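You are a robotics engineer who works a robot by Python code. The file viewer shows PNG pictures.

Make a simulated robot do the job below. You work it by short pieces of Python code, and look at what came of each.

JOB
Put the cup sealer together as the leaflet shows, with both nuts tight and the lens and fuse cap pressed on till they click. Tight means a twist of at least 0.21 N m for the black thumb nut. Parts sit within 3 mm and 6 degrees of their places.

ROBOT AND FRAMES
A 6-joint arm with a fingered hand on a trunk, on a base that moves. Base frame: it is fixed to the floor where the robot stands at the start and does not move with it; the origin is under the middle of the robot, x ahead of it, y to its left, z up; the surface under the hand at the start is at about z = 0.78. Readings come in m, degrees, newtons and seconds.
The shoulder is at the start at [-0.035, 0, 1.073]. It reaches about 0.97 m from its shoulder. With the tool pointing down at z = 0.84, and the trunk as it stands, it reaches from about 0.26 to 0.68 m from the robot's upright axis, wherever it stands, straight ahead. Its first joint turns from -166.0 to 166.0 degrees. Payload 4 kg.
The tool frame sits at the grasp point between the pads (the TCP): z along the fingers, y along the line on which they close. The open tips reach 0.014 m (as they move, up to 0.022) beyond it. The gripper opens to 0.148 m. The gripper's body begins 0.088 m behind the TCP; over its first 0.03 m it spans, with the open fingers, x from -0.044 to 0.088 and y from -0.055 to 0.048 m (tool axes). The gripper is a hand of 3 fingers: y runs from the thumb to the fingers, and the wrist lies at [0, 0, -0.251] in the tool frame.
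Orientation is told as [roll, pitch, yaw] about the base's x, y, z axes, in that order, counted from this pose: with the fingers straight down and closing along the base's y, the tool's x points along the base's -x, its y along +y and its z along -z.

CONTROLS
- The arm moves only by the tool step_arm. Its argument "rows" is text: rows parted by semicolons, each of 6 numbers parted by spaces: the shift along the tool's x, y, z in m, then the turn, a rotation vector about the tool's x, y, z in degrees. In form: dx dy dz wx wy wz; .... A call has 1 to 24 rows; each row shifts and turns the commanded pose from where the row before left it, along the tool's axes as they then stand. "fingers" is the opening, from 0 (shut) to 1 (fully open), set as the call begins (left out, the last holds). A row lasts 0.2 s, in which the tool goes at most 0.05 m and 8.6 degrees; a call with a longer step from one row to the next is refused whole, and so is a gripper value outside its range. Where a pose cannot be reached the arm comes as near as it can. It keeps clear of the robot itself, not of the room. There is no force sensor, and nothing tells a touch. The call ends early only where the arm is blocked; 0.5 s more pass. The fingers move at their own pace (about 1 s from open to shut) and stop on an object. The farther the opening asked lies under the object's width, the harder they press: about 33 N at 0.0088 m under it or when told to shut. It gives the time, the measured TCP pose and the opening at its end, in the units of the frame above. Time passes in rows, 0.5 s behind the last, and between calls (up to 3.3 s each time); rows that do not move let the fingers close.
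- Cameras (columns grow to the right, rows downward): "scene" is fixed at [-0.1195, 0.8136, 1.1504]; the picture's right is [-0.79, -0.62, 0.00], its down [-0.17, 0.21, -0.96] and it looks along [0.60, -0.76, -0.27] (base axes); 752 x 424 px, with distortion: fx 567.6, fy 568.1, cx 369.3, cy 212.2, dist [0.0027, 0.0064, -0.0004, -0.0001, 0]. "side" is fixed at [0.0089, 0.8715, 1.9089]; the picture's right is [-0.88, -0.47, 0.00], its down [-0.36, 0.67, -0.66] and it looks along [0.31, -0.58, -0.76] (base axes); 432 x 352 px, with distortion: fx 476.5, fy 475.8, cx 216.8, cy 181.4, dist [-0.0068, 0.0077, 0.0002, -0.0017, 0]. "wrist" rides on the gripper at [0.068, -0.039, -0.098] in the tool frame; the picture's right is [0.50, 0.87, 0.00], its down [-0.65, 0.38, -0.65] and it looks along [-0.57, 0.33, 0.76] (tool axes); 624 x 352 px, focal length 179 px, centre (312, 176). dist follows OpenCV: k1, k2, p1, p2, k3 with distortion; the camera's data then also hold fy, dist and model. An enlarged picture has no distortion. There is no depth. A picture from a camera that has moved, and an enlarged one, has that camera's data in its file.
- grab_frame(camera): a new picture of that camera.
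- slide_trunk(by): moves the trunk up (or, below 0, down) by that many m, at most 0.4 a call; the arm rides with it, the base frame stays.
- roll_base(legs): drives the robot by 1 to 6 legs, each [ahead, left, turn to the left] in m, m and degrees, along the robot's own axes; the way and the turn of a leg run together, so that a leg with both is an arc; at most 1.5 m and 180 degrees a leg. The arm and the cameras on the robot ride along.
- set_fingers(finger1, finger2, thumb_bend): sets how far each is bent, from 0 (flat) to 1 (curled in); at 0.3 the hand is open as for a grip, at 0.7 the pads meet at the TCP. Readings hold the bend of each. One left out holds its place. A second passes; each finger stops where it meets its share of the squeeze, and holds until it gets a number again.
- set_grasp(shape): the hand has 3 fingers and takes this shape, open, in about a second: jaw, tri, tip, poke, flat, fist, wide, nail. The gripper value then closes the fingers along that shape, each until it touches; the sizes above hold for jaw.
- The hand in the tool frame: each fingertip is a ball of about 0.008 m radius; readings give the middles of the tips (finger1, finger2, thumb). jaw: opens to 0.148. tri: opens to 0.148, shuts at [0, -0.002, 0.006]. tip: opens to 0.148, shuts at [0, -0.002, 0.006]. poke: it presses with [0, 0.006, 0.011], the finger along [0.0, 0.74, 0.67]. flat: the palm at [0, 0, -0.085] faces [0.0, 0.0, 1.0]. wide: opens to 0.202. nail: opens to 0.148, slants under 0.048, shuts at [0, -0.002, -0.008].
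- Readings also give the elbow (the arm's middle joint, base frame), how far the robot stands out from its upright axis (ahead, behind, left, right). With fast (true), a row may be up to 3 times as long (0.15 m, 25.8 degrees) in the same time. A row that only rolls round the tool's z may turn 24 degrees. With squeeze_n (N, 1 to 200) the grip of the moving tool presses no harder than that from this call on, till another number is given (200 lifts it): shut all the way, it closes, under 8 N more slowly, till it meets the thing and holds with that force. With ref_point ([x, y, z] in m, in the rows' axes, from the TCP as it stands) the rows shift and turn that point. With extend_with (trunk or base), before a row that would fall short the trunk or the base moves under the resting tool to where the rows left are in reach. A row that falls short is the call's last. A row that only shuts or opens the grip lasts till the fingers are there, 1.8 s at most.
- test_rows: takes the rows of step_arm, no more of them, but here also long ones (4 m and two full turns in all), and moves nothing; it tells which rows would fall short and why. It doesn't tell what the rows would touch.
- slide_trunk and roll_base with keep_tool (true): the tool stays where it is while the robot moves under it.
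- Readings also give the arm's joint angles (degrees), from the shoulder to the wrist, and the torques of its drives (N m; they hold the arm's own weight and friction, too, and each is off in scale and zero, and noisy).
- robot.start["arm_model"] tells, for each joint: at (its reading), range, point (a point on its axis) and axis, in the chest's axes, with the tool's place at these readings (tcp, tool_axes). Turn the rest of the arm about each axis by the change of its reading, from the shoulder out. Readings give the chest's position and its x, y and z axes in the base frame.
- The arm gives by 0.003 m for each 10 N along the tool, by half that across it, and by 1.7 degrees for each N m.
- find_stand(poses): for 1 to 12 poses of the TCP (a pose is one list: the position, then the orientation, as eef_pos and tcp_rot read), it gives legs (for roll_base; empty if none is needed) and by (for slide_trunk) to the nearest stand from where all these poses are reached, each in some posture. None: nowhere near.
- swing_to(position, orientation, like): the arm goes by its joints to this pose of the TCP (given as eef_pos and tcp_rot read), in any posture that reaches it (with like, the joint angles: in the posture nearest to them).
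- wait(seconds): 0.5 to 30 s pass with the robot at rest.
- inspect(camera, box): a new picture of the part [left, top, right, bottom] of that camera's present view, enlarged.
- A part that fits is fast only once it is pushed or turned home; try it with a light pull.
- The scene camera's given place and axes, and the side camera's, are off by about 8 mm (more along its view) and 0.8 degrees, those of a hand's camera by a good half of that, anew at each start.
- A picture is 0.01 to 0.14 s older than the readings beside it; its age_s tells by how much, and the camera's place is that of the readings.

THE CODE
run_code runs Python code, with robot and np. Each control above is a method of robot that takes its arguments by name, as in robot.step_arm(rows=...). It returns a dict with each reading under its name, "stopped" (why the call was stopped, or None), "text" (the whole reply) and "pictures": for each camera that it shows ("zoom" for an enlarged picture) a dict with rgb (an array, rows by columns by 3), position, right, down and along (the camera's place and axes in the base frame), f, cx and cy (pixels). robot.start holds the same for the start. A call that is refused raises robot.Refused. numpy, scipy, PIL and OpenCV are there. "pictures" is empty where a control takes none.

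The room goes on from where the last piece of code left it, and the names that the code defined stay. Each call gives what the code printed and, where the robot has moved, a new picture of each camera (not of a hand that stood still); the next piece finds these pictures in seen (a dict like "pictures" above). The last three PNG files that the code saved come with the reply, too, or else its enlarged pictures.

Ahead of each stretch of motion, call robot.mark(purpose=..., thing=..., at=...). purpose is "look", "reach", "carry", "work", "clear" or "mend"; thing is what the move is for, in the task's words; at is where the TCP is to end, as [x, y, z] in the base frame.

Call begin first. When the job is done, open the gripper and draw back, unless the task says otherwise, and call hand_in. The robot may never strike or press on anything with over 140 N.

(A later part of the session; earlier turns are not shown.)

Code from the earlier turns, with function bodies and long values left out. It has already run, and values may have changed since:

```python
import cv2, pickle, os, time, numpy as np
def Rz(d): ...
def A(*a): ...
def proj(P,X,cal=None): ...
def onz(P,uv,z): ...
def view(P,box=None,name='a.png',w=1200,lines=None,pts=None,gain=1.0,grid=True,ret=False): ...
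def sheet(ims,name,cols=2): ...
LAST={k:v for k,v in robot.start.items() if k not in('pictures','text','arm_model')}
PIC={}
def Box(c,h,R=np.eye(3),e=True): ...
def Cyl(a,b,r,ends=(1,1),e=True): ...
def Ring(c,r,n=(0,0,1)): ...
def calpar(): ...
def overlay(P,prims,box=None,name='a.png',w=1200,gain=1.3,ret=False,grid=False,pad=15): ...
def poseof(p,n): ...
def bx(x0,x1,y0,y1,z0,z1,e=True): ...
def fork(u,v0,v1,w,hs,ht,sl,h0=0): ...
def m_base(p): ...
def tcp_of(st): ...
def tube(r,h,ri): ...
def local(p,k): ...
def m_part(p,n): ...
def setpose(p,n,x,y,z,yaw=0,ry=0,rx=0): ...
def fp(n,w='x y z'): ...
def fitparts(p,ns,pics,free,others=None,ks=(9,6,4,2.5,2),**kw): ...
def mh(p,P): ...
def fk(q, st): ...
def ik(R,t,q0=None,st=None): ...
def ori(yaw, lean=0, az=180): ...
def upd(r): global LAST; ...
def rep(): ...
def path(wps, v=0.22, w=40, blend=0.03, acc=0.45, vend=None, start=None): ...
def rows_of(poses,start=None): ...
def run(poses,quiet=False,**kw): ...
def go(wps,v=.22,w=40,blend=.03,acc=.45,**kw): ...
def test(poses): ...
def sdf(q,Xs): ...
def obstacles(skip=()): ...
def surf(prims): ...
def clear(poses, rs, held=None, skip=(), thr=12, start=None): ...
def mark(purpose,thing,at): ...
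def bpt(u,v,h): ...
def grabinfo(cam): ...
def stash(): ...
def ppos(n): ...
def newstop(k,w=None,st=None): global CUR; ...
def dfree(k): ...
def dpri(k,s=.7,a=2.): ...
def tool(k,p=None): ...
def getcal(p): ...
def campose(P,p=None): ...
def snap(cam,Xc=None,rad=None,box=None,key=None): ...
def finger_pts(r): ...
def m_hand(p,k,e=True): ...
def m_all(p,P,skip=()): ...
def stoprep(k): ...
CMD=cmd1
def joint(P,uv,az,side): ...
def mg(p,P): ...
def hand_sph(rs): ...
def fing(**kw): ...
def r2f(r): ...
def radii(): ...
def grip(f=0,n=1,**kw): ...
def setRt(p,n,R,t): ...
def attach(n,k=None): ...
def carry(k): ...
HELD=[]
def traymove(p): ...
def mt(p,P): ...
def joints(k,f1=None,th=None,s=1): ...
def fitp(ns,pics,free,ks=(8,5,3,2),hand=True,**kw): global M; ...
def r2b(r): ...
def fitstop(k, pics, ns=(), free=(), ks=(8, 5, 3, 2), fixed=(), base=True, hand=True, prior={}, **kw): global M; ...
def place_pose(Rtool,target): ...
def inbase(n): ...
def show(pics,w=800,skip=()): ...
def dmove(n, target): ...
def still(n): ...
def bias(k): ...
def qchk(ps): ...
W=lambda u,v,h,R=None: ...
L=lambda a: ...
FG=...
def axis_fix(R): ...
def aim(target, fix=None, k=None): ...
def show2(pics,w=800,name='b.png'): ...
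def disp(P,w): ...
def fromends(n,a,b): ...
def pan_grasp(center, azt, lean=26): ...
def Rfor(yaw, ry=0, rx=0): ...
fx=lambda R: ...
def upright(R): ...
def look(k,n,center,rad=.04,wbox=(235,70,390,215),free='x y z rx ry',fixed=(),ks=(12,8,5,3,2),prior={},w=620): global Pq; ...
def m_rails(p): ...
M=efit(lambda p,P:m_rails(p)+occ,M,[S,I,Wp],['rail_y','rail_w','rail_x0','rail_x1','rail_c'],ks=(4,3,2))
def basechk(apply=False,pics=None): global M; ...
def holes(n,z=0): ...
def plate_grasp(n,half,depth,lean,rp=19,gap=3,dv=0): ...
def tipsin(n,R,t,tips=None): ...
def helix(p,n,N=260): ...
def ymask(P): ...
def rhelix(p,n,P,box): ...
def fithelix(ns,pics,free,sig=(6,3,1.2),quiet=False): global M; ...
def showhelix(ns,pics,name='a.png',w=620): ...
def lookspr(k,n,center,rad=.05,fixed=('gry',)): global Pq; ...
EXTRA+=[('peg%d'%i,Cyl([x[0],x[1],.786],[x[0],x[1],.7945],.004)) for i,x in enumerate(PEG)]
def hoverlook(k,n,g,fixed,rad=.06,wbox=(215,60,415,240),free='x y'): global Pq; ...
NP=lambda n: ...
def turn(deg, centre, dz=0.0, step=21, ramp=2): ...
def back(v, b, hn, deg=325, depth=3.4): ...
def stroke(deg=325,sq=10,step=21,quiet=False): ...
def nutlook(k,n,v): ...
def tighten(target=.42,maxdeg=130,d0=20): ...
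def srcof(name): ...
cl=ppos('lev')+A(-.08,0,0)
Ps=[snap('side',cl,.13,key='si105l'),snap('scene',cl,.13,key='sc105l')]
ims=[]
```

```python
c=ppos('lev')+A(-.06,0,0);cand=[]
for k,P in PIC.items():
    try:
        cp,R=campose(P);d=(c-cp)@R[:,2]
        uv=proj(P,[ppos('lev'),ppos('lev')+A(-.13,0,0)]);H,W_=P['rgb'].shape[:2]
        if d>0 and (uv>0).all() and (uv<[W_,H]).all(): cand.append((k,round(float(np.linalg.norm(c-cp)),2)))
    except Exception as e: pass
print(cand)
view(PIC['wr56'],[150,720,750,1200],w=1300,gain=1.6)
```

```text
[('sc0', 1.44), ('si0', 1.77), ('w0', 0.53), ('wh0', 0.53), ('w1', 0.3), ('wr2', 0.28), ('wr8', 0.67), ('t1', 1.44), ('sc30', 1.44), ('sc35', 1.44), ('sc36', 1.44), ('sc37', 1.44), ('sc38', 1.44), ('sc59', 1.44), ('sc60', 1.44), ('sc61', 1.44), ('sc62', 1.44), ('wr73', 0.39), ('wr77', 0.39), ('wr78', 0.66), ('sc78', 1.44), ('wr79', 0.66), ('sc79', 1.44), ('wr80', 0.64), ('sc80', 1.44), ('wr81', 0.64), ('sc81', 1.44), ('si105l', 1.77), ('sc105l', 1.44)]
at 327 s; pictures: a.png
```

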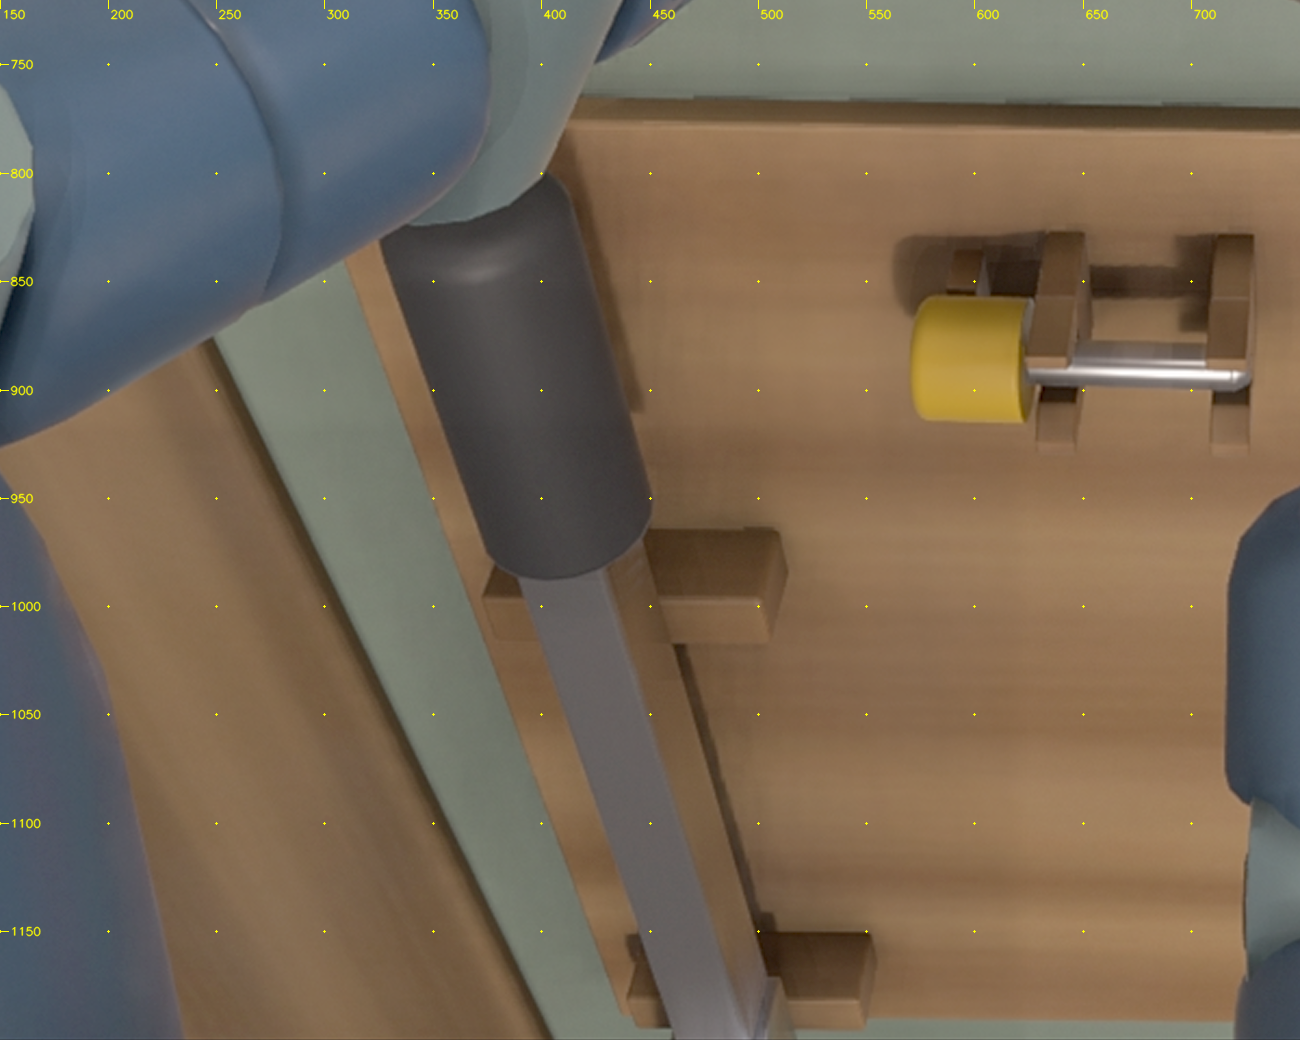

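```python
P=PIC['wr56']
f=lambda uv,z:(onz(P,uv,z)*1e3).round(1)
print('near block',f((509,964),.7865),[f((509,996),z) for z in(.796,.7985,.801)],f((504,1016),.7985),f((373,996),.7985))
print('far block',f((552,1150),.7865),f((548,1181),.7985),f((545,1194),.7985),f((440,1181),.7985))
print('fork1',f((632,827),.7865),f((650,827),.7865),[f((626,888),z) for z in(.802,.804,.806)],[f((628,925),z) for z in(.802,.804,.806)])
print('fork2',f((710,828),.7865),f((728,828),.7865),'support',f((590,836),.7865),f((604,836),.7865))
print('bar top edges',f((390,987),.8105),f((428,982),.8105),f((460,1195),.8105),f((492,1180),.8105))
M['lev_w']=5.;M['lev_t']=6.
ims=[]
for k in ['w1','wr2','wr73','wr77','wr79','wr80']:
    ims.append(overlay(PIC[k],m_part(M,'lev'),w=700,ret=True,pad=30,gain=1.5))
sheet(ims,'a.png',2)
```

```text
near block [ 632.7 -309.1  786.5] [array([ 636.7, -307.8,  796. ]), array([ 633.8, -306.8,  798.5]), array([ 630.8, -305.8,  801. ])] [ 643.3 -310.   798.5] [ 634.1 -348.5  798.5]
far block [ 736.7 -310.1  786.5] [ 738.2 -309.7  798.5] [ 747.2 -312.1  798.5] [ 738.6 -349.7  798.5]
fork1 [ 575.4 -265.2  786.5] [ 575.4 -260.2  786.5] [array([ 584.1, -265.9,  802. ]), array([ 582.1, -265.4,  804. ]), array([ 580.2, -265. ,  806. ])] [array([ 598.6, -266.7,  802. ]), array([ 596.5, -266.2,  804. ]), array([ 594.4, -265.8,  806. ])]
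fork2 [ 575.6 -243.5  786.5] [ 575.6 -238.4  786.5] support [ 578.9 -277.4  786.5] [ 578.8 -273.4  786.5]
bar top edges [ 615.9 -335.5  810.5] [ 613.6 -324.1  810.5] [ 727.6 -337.2  810.5] [ 717.7 -324.2  810.5]
at 327 s; pictures: a.png
```

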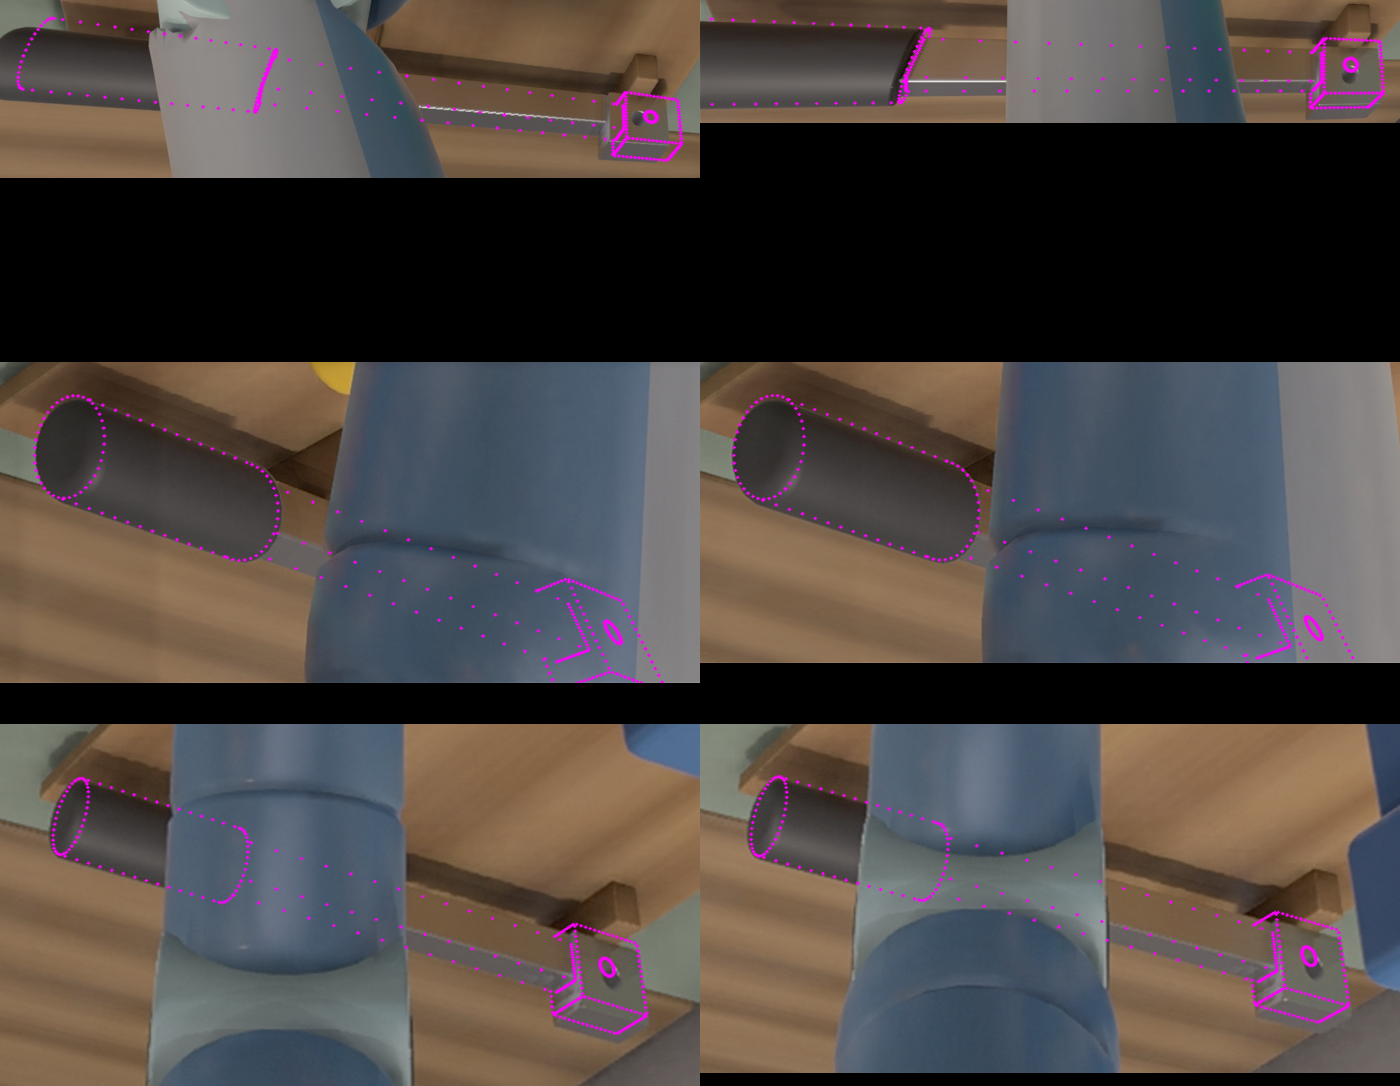

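```python
M.update(lev_w=6.,lev_t=6.,lev_z=807.,lev_x=743.,lev_y=-331.,lev_yaw=-.6,lev_l0=133.,lev_l1=186.)
EXTRA+=[('blockN',Box([.638,-.329,.7935],[.005,.02,.0075])),('blockF',Box([.742,-.330,.791],[.005,.02,.005])),('pfork1',Box([.5875,-.263,.796],[.011,.0025,.0095])),('pfork2',Box([.5875,-.241,.796],[.011,.0025,.0095]))]
Rl=ori(-.6,19,170)
for x in(.67,.675,.68):
    for z in(.812,.85):
        q,e=ik(Rl,A(x,-.327,z),q0=[25,40,0,50,0,60,-110]);print(x,z,q.round(0),round(e,2))
q,e=ik(Rl,bpt(25,5,205),q0=[0,10,0,90,0,60,-90]);print(q.round(0),e)
t0=CMD['t'].copy();Rn=CMD['R'].copy()
hov=A(.668,-.326,.850)
wps=[(t0+A(0,0,.04),Rn,.12),(A(.43,.0,1.05),ori(-110)),(A(.58,-.24,.96),ori(-25,12,170)),(hov,Rl)]
ps=path(wps,v=.25,w=75,blend=.05,acc=.5);clear(ps,31,thr=25,skip=('nutA',));qchk(ps);print(FG)
```

```text
0.67 0.812 [  28.   54.    0.   40.   13.   58. -121.] 0.0
0.67 0.85 [  28.   53.    0.   36.   12.   63. -120.] 0.0
0.675 0.812 [  28.   56.    0.   36.   12.   59. -120.] 0.0
0.675 0.85 [  28.   55.    0.   32.   12.   64. -119.] 0.0
0.68 0.812 [  27.   58.    0.   33.   12.   61. -120.] 0.0
0.68 0.85 [  28.   57.    0.   28.   12.   67. -119.] 0.0
[-17. -10.   0. 112. -16.  50. -65.] 2.1771901116207855e-05
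rows 19 near: ['blu/pad30 8.5 @0.5', 'lev/pad30 14.5 @19.0', 'base1/pad270 17.3 @0.5', 'base79/pad30 20.9 @6.0', 'blockN/pad30 22.0 @19.0', 'base0/pad270 22.2 @0.5', 'red/pad150 22.3 @4.0', 'slA/pad270 24.7 @0.5', 'base39/pad30 24.7 @5.0']
q min [ -22.   -1.   -0.   38.   -5.   61. -120.    0.] max [ 28.  52.   0. 101.  12.  78. 127.   0.] max step [ 4.  7.  0.  7.  3.  3. 19.  0.]
[[  8.   45.  -38.   24.  -11. ]
 [ 18.   51.  -40.   31.  -12.5]
 [ 30.   57.  -43.   41.  -14. ]
 [ 40.   62.  -44.4  48.  -15. ]
 [ 61.   66.  -47.   64.  -17. ]
 [ 82.   66.  -47.   77.  -17.3]
 [110.   72.  -54.   95.  -28. ]]
at 327 s; pictures: none, as the robot has not moved
```

```python
mark('clear','black thumb nut',t0+A(0,0,.04))
grip(r2f(31),squeeze_n=15)
mark('reach','lever',A(.675,-.326,.812))
run(ps,fast=True)
newstop('106')
Pq=[snap('wrist',box=[150,20,520,260]),snap('scene',ppos('lev')+A(-.08,0,0),.13),snap('side',ppos('lev')+A(-.08,0,0),.13)]
sheet([overlay(P,m_all(M,P),[0,0,P['rgb'].shape[1],P['rgb'].shape[0]],w=w_,ret=True) for P,w_ in zip(Pq[:1],(1500,))],'a.png',1)
show2(Pq[1:],700)
```

```text
t=327.8 tcp [389.1 147.3 970.8] err [ 0.16  1.53 -1.52] [-0.29  0.07 -0.2 ] gap 0.0467 bend [0.57, 0.58, 0.58] stopped None
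  tips [[27.9, 15.5, 6.1], [-27.7, 15.8, 5.9], [0.5, -30.2, 6.7]] q [-22.2, 1.8, 0.0, 101.9, -5.3, 65.5, 128.1] tau [0.77, -14.41, 0.28, -5.97, 0.12, -0.02, -0.03] trunk [-0.125, 0.192]
t=332.2 tcp [ 666.8 -323.6  848.7] err [-1.2  2.4 -1.3] [ 0.11 -0.07 -0.29] gap 0.0465 bend [0.58, 0.58, 0.58] stopped None
  tips [[27.2, 16.0, 6.2], [-27.7, 15.8, 5.9], [0.5, -30.2, 6.7]] q [27.9, 51.4, 0.0, 39.5, 12.4, 60.7, -120.0] tau [4.26, -26.8, 0.44, -6.11, 0.28, -0.33, -0.09] trunk [-0.125, 0.192]
at 332 s; pictures: scene, wrist, side, a.png, b.png
```

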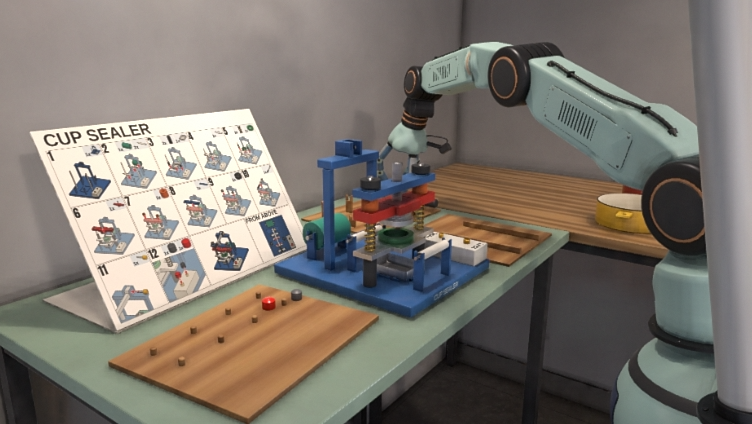

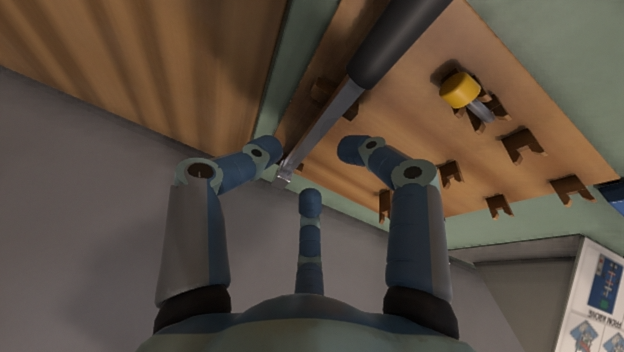

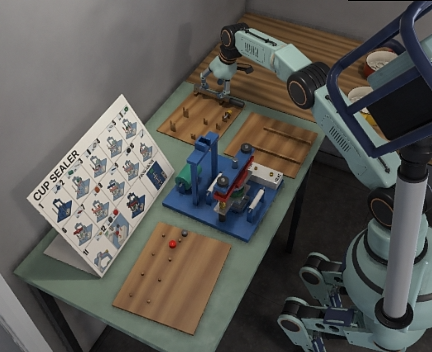

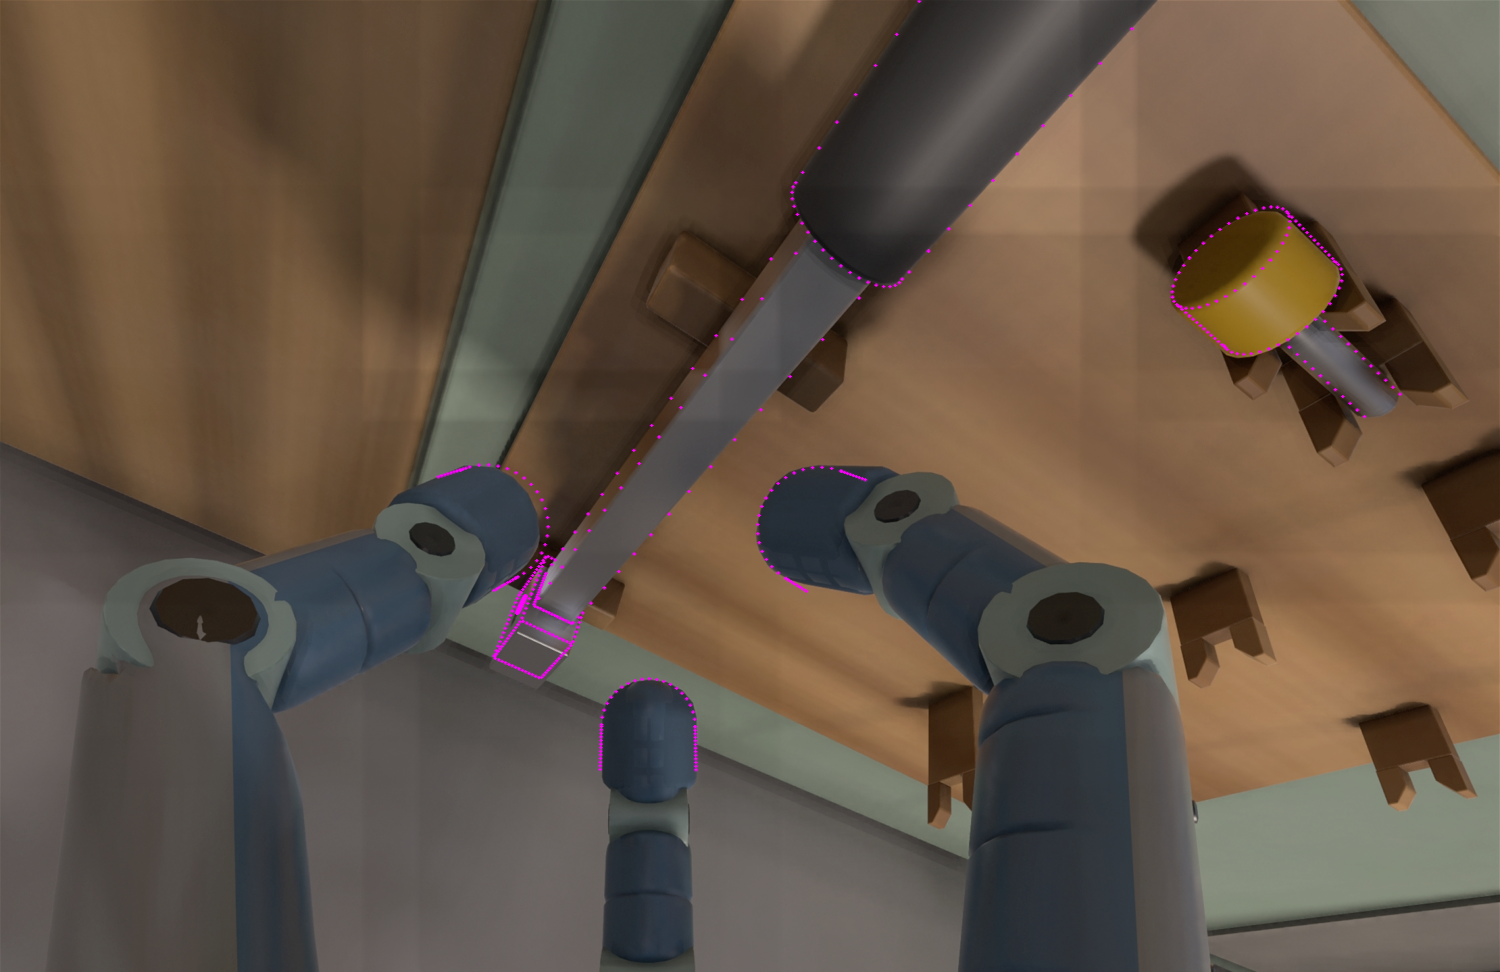

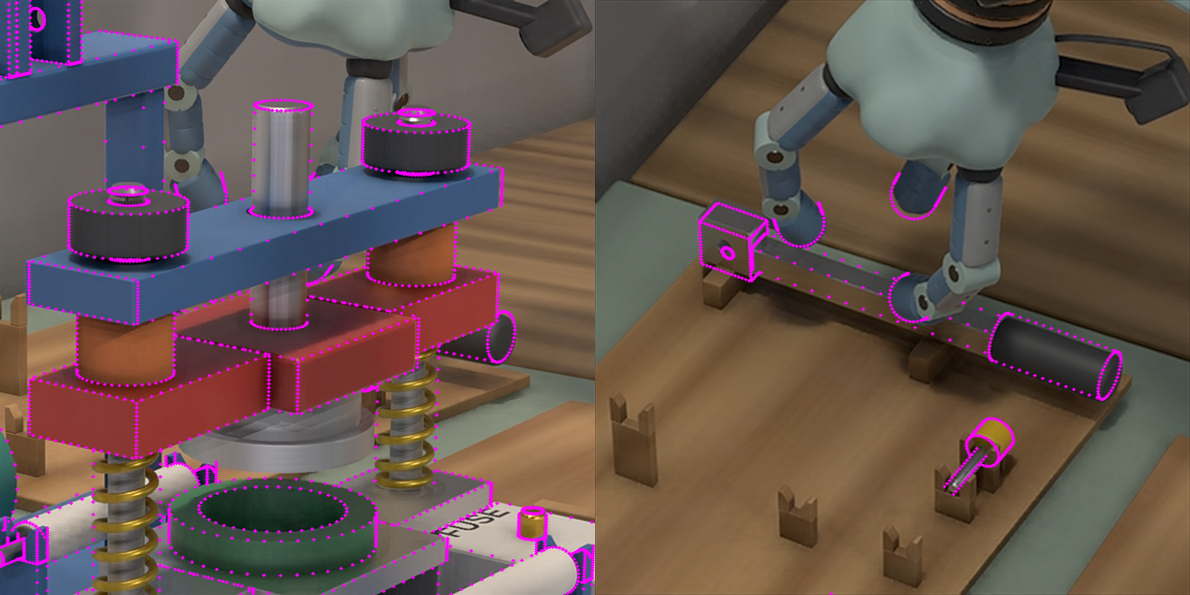

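```python
Pw=snap('wrist',box=[240,0,520,210],key='wr106b');Psi=PIC['si106']
M.update(lev_a0=12.,lev_a1=12.,lev_b=8.,lev_c0=12.,lev_c1=12.,lev_hr=3.2,lev_z=810.,lev_ry=-1.,lev_x=744.,lev_t=6.5)
pics=[Pw,Psi]+[PIC[k] for k in['wr56','wr57','wr73','wr78','wr79','wr80']]
fitp(['lev'],pics,fp('lev','x y z yaw ry')+['lev_l0','lev_l1','lev_r'],ks=(10,6,4,3))
fitp(['lev'],pics,fp('lev','x y z yaw ry')+['lev_l0','lev_l1','lev_r','lev_w','lev_t','lev_a0','lev_a1','lev_b','lev_c0','lev_c1','lev_hr'],ks=(5,4,3,2))
sheet([overlay(P,m_part(M,'lev'),w=750,ret=True,pad=20,gain=1.7) for P in [Pw,Psi,PIC['wr56'],PIC['wr79']]],'a.png',2)
```

```text
lev_x=744.21(0.16) lev_y=-330.90(0.08) lev_z=810.65(0.14) lev_yaw=-0.65(0.05) lev_ry=-1.80(0.08) lev_l0=134.52(0.27) lev_l1=187.80(0.30) lev_r=10.75(0.09) [(230, 0.96), (276, 0.88), (96, 1.74), (38, 2.02), (59, 1.65), (233, 0.7), (235, 0.8), (162, 0.88)]
lev_x=744.21(0.30) lev_y=-330.97(0.09) lev_z=810.63(0.26) lev_yaw=-0.80(0.06) lev_ry=-1.65(0.11) lev_l0=135.08(0.42) lev_l1=187.98(0.43) lev_r=10.48(0.13) lev_w=7.58(0.19) lev_t=6.23(0.36) lev_a0=12.17(0.35) lev_a1=12.97(0.40) lev_b=7.82(0.10) lev_c0=12.13(0.38) lev_c1=11.93(0.33) lev_hr=2.98(0.19) [(187, 0.6), (270, 0.4), (101, 1.01), (38, 1.11), (59, 1.65), (228, 0.41), (229, 0.44), (154, 0.45)]
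at 332 s; pictures: a.png
```

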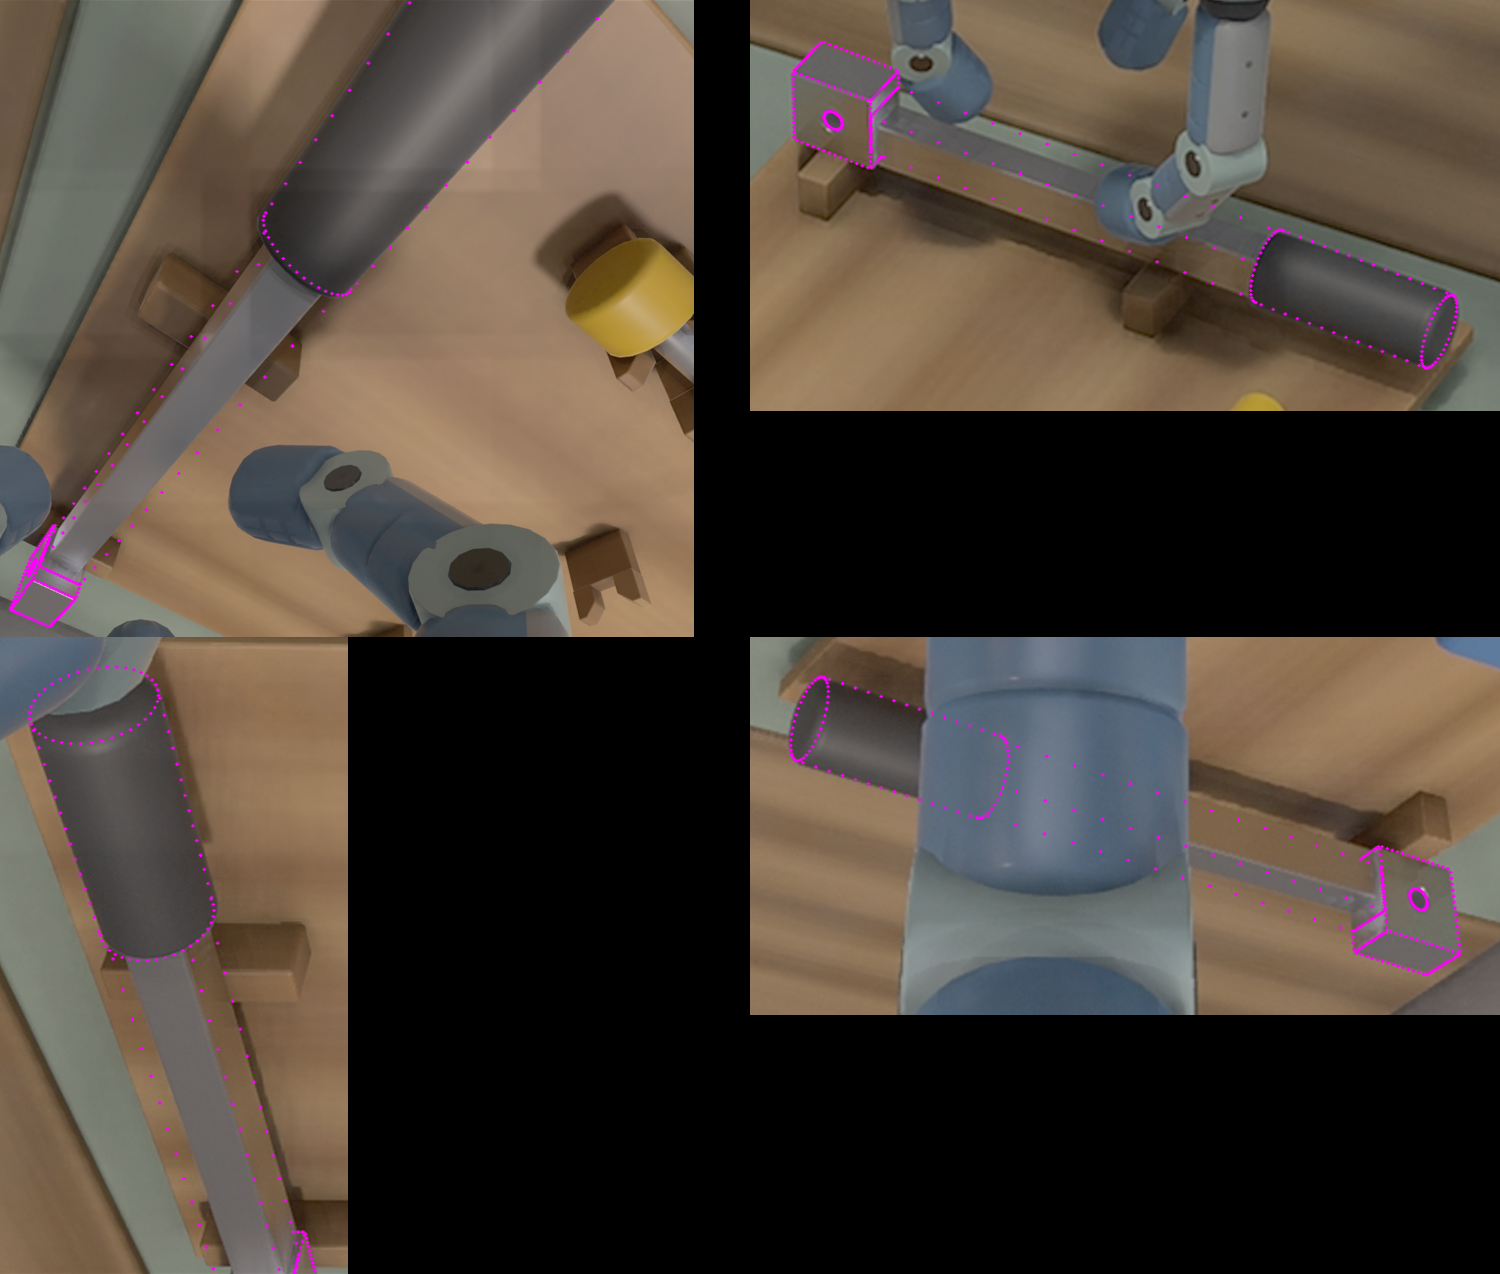

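```python
_local0=local
def local(p,k):
    if k=='lev':
        z=p['lev_dz']
        return [bx(-p['lev_a0'],p['lev_a1'],-p['lev_b'],p['lev_b'],-p['lev_c0'],p['lev_c1']),Ring([0,p['lev_b'],0],p['lev_hr'],(0,1,0)),Ring([0,-p['lev_b'],0],p['lev_hr'],(0,1,0))]+[bx(-p['lev_l0']+(p['lev_l0']-p['lev_a0'])*0,-p['lev_a0'],-p['lev_w'],p['lev_w'],z-p['lev_t'],z+p['lev_t'])]+[Cyl([-p['lev_l0'],0,p['lev_hz']],[-p['lev_l1'],0,p['lev_hz']],p['lev_r'])]
    return _local0(p,k)
M.update(lev_dz=-4.5,lev_hz=-4.5,lev_ry=0.,lev_w=6.,lev_t=7.)
print(srcof('_seg'));print(srcof('m_part'))
fitp(['lev'],pics,fp('lev','x y z yaw')+['lev_l0','lev_l1','lev_r','lev_w','lev_t','lev_dz','lev_hz','lev_a0','lev_a1','lev_b','lev_c0','lev_c1','lev_hr'],ks=(5,4,3,2))
sheet([overlay(P,m_part(M,'lev'),w=750,ret=True,pad=20,gain=1.7) for P in [Pw,Psi,PIC['wr56'],PIC['wr79']]],'a.png',2)
```

```text
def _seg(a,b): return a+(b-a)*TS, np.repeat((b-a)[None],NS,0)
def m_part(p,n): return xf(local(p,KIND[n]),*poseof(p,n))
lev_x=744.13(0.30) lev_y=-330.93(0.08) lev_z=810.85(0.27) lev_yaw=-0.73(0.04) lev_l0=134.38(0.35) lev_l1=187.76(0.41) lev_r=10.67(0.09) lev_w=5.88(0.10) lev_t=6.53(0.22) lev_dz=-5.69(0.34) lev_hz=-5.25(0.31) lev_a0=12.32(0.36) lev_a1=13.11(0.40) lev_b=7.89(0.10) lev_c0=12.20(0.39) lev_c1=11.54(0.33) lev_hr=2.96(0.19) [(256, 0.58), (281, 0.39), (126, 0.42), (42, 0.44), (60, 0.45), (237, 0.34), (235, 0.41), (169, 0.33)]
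at 332 s; pictures: a.png
```

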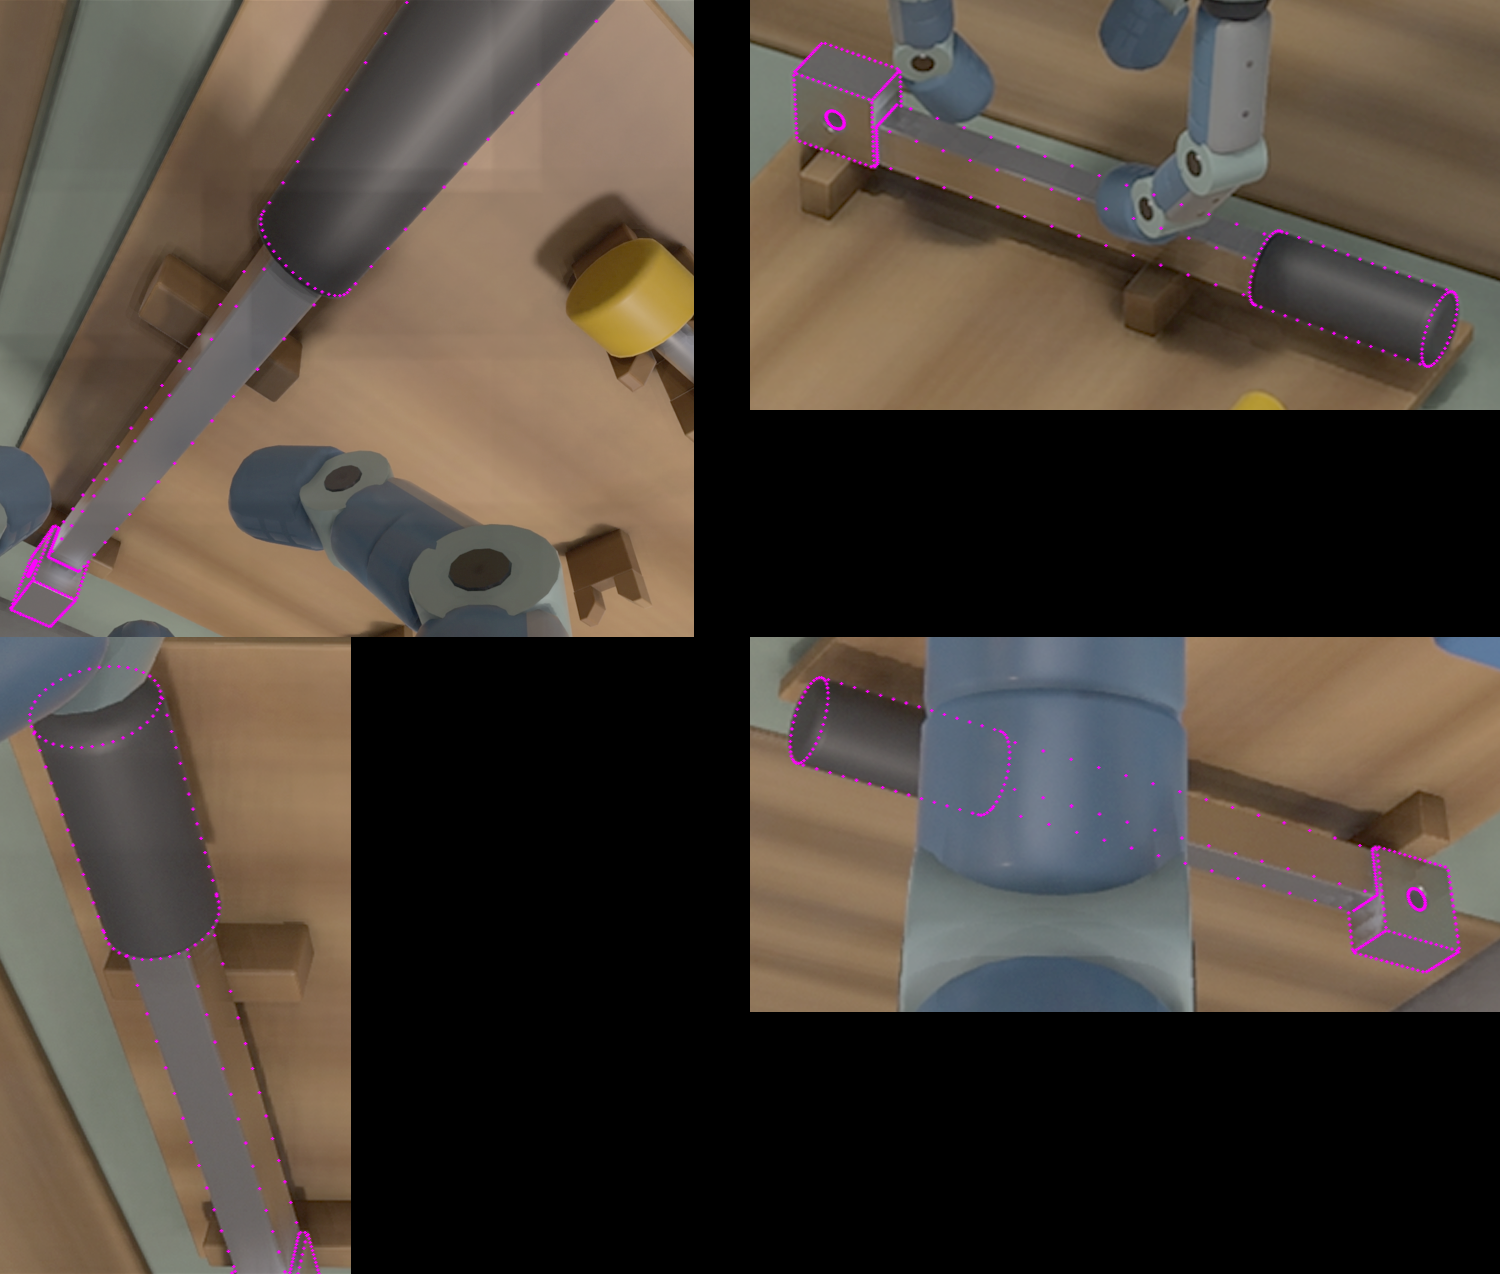

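```python
EXTRA[:]=[e for e in EXTRA if e[0] not in('blockN','blockF')]+[('blockN',Box([.638,-.329,.7925],[.005,.02,.006])),('blockF',Box([.742,-.330,.7925],[.005,.02,.006]))]
fitstop('106',[Pw,Psi,PIC['sc106']],['lev'],fp('lev','x y yaw'),fixed=['pin','blu','red'],ks=(5,3,2));print('bias',bias('106'))
Rp_,tp_=poseof(M,'lev');Rl=ori(M['lev_yaw'],18,172)
gl=tp_+Rp_@A(-.069,0,M['lev_dz']*1e-3+.0000)-Rl@A(0,-.004,.006)
print(gl)
def tips_at(rs): return np.array([[r*np.cos(np.radians(a)),r*np.sin(np.radians(a)),6] for r,a in zip(rs,(30,150,270))])*1e-3
for rs in([26]*3,[17,17,16.5]): print((((gl+tips_at(rs)@Rl.T)-tp_)@Rp_*1e3).round(1).tolist())
clear([(gl+A(0,0,.01),Rl),(gl,Rl)],26,thr=15,start=(tool('106')[1],tool('106')[0]))
print(ik(Rl,gl))
import inspect as _i
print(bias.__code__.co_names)
```

```text
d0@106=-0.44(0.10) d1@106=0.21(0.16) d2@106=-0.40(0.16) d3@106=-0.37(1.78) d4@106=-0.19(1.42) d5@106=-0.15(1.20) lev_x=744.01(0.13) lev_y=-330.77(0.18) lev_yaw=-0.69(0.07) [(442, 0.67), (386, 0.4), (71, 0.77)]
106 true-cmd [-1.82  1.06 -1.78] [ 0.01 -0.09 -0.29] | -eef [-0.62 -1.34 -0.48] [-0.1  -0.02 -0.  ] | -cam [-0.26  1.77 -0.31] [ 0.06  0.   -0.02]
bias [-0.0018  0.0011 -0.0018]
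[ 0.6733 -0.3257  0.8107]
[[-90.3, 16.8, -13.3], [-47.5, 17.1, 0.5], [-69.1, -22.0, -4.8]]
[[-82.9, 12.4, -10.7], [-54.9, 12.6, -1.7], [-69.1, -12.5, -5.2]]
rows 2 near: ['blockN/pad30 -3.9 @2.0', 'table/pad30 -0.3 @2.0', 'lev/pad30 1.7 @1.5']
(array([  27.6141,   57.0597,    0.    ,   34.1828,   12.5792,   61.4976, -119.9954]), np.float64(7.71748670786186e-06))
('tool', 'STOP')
at 332 s; pictures: none, as the robot has not moved
```

```python
b=bias('106');gl=tp_+Rp_@A(-.0645,0,M['lev_dz']*1e-3+.0004)-Rl@A(0,-.004,.006)
Rl_c=Rz(.29)@Rl
ps=path([(gl-b+A(.002,.0015,.016),Rl_c,.08),(gl-b,Rl_c,.04)],blend=.008)
clear([(t+b,R) for t,R in ps],24,thr=10,start=(CMD['t']+b,CMD['R']));qchk(ps)
run(ps,fingers=r2f(24))
newstop('107')
Pq=[snap('wrist',box=[200,20,480,230]),snap('side',gl,.13)]
fitstop('107',Pq,fixed=['pin','lev'],ks=(6,4,3,2));tipsin('lev',*tool('107'));show2(Pq,750)
```

```text
rows 5 near: ['blockN/pad30 0.6 @5.0', 'table/pad30 0.6 @5.0', 'lev/pad30 0.7 @5.0']
q min [  27.   55.    0.   26.   12.   63. -120.    0.] max [  28.   60.    0.   34.   12.   67. -119.    0.] max step [0. 4. 0. 6. 0. 3. 1. 0.]
t=333.6 tcp [ 679.1 -326.8  812.2] err [-0.47  0.   -0.68] [-0.41  0.15 -0.21] gap 0.0311 bend [0.61, 0.62, 0.62] stopped None
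  tips [[20.5, 12.0, 6.3], [-21.5, 12.7, 5.8], [0.3, -23.7, 6.0]] q [27.3, 58.9, 0.0, 30.0, 11.8, 63.5, -119.1] tau [4.0, -28.06, 0.06, -5.81, 0.15, -0.27, 0.01] trunk [-0.125, 0.192]
d0@107=0.15(0.14) d1@107=0.29(0.08) d2@107=0.06(0.17) d3@107=-0.28(1.95) d4@107=-0.84(1.51) d5@107=0.72(0.98) [(264, 0.6), (109, 0.42)]
107 true-cmd [-0.73 -0.17 -1.29] [-0.42  0.09 -0.15] | -eef [-0.26 -0.17 -0.61] [-0.01 -0.06  0.06] | -cam [0.56 0.75 0.72] [-0.02 -0.03  0.02]
  tip in lev [-82.8  14.5 -12.1]
  tip in lev [-42.9  15.7   1.2]
  tip in lev [-63.7 -20.9  -4. ]
at 334 s; pictures: scene, wrist, side, b.png
```

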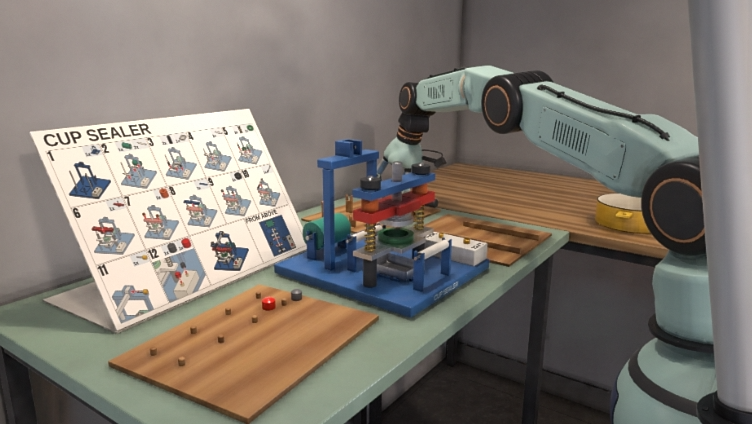

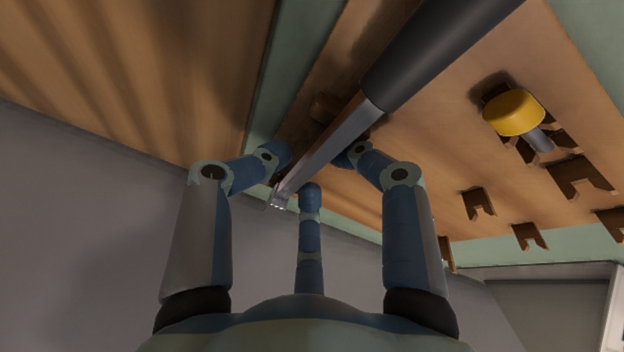

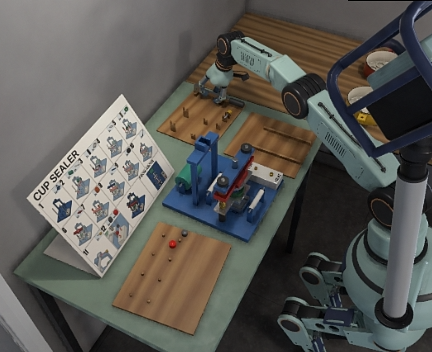

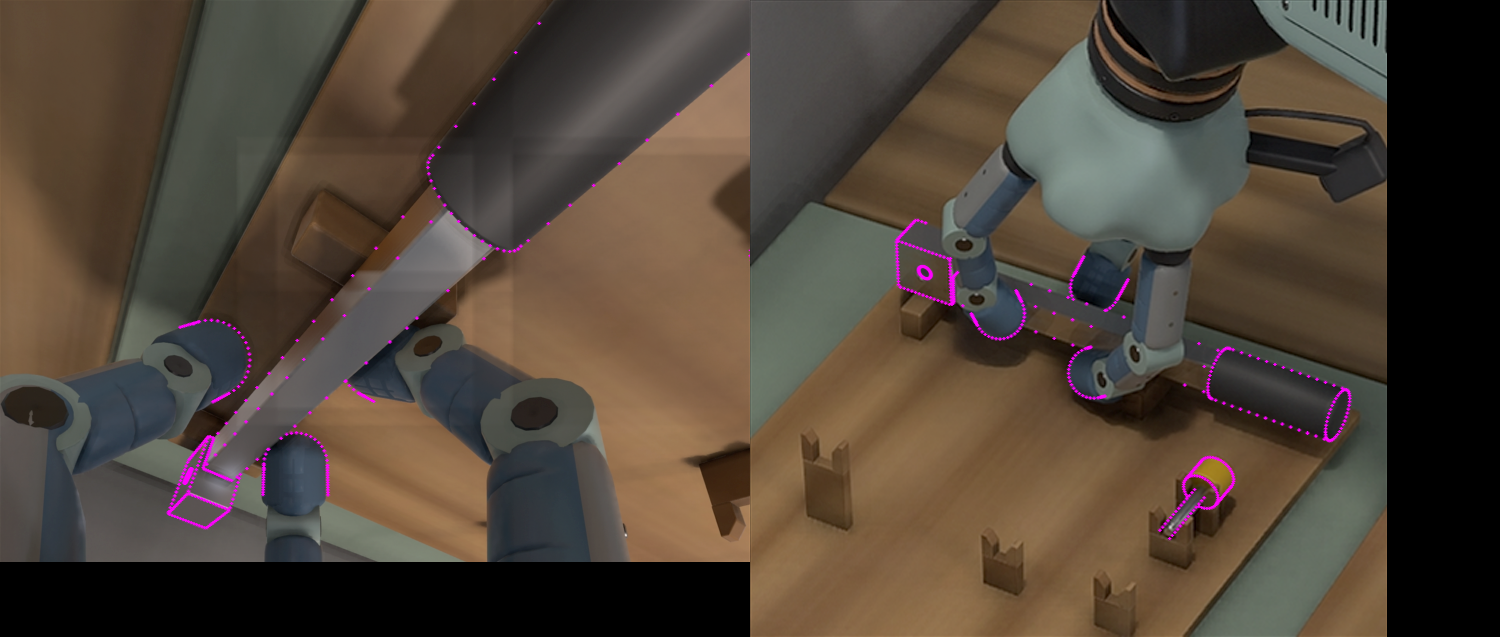

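```python
fing(finger1=r2b(16),finger2=r2b(16),thumb_bend=.726)
newstop('108')
Pq=[snap('wrist',box=[200,20,480,230]),snap('side',gl,.13)]
fitstop('108',Pq,['lev'],fp('lev','x y z yaw rx ry'),fixed=['pin'],ks=(8,6,4,3,2));tipsin('lev',*tool('108'));show2(Pq,750)
```

```text
t=334.8 tcp [ 679.3 -327.   812.3] err [-0.27 -0.2  -0.58] [-0.41  0.05 -0.21] gap 0.012 bend [0.65, 0.64, 0.69] stopped None
  tips [[15.1, 10.3, 6.4], [-14.9, 9.8, 5.9], [0.0, -12.4, 7.9]] q [27.3, 58.9, 0.0, 30.1, 11.8, 63.4, -119.1] tau [3.62, -28.19, 0.25, -5.92, 0.29, -0.28, 0.01] trunk [-0.125, 0.192]
d0@108=0.27(0.31) d1@108=0.28(0.49) d2@108=-0.15(0.45) d3@108=0.02(1.99) d4@108=-0.44(1.84) d5@108=-0.50(1.83) lev_x=744.16(0.30) lev_y=-328.71(0.49) lev_z=810.68(0.46) lev_yaw=0.34(0.11) lev_rx=0.79(0.66) lev_ry=0.12(0.12) [(223, 0.57), (328, 0.4)]
108 true-cmd [-0.47 -0.36 -1.36] [-0.42  0.03 -0.23] | -eef [-0.2  -0.17 -0.78] [-0.01 -0.02 -0.02] | -cam [0.74 0.72 0.49] [ 0.01 -0.03 -0.04]
  tip in lev [-77.2  11.8 -10.7]
  tip in lev [-48.8  11.3  -0.9]
  tip in lev [-62.9 -11.   -6.1]
at 335 s; pictures: scene, wrist, side, b.png
```

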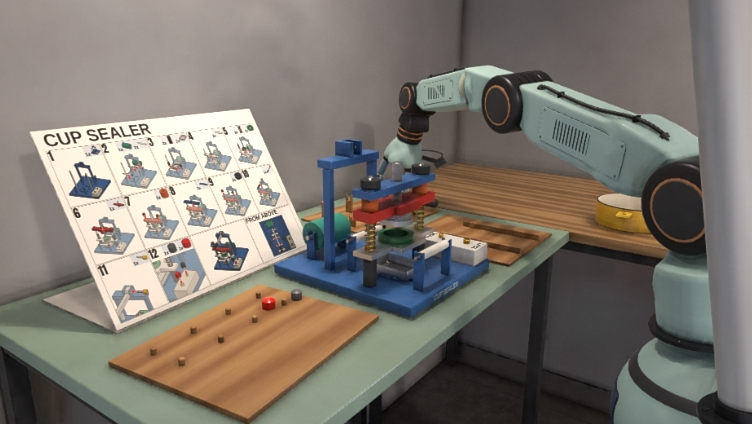

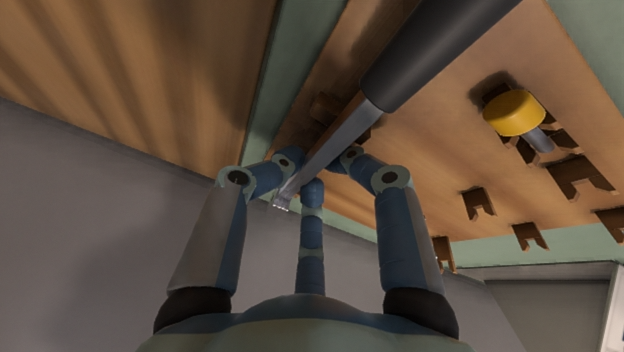

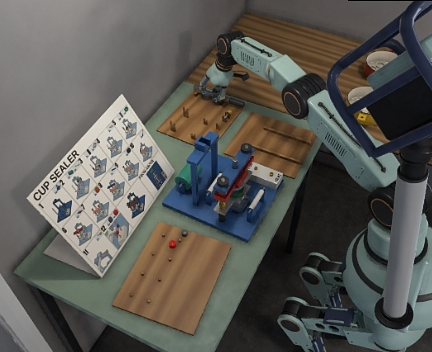

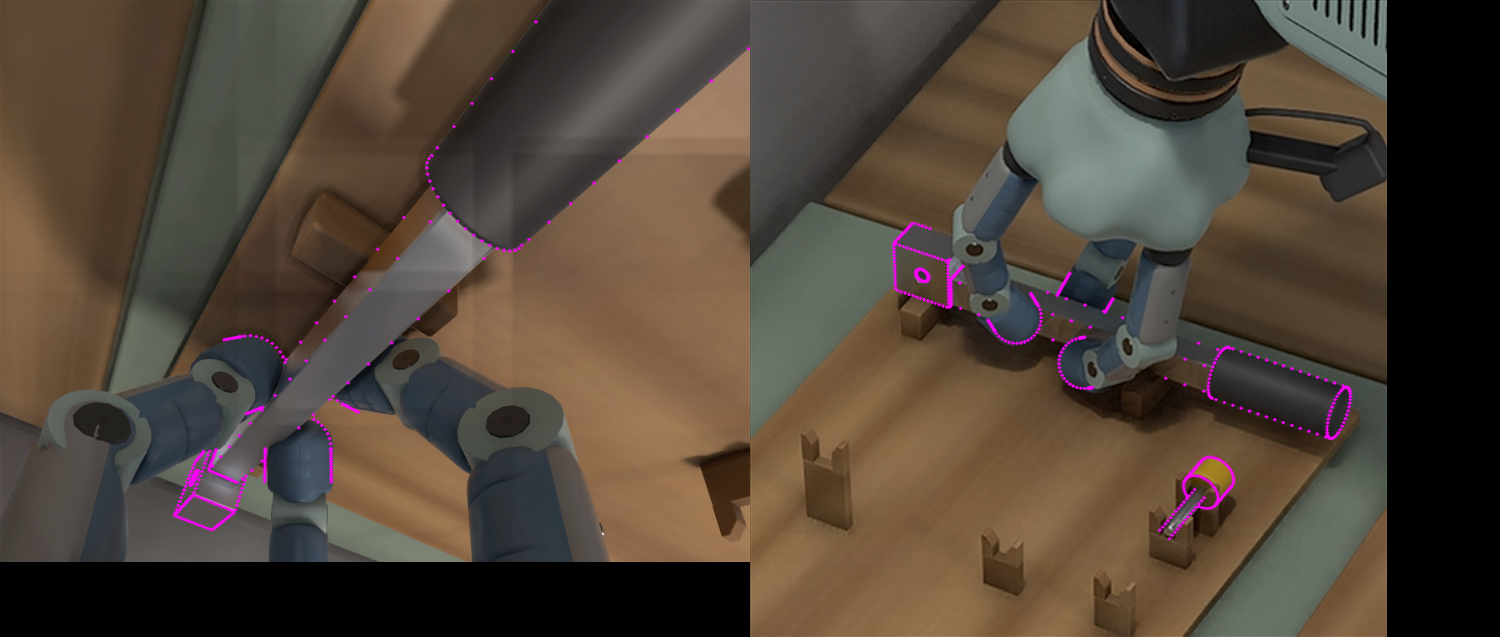

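```python
attach('lev','108');H0=[HELD[1].copy(),HELD[2].copy()]
mark('carry','lever',bpt(30,4,200))
go([(CMD['t']+A(-.004,.002,.022),CMD['R'])],v=.05)
newstop('109');carry('109')
Pq=[snap('wrist',box=[200,20,480,230]),snap('side',ppos('lev')+A(-.08,0,0),.13)]
fitstop('109',Pq,['lev'],fp('lev','x y z yaw rx ry'),fixed=['pin'],ks=(20,12,8,6,4,3,2));tipsin('lev',*tool('109'));show2(Pq,750)
```

```text
t=335.9 tcp [ 674.7 -323.7  835. ] err [-0.87  1.1   0.12] [ 0.07  0.35 -0.26] gap 0.0124 bend [0.65, 0.65, 0.69] stopped None
  tips [[15.3, 8.9, 5.1], [-15.0, 8.9, 6.5], [0.0, -12.4, 7.9]] q [27.5, 56.7, 0.0, 30.8, 12.0, 65.3, -119.0] tau [4.59, -28.89, 0.12, -7.57, 0.32, -0.3, -0.04] trunk [-0.125, 0.192]
d0@109=0.58(0.09) d1@109=0.46(0.21) d2@109=-0.96(0.20) d3@109=-0.07(1.93) d4@109=-0.80(1.82) d5@109=-0.35(1.42) lev_x=740.06(0.16) lev_y=-326.95(0.24) lev_z=832.05(0.25) lev_yaw=0.72(0.10) lev_rx=5.69(0.65) lev_ry=0.55(0.11) [(281, 0.59), (327, 0.44)]
109 true-cmd [-0.57  0.39 -1.31] [-0.02  0.28 -0.29] | -eef [ 0.3  -0.71 -1.43] [-0.09 -0.07 -0.04] | -cam [ 0.87  1.63 -0.48] [ 0.08 -0.02 -0.  ]
  tip in lev [-77.7  11.3 -10.2]
  tip in lev [-48.5  11.5  -2.1]
  tip in lev [-63.  -10.   -5.1]
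at 336 s; pictures: scene, wrist, side, b.png
```

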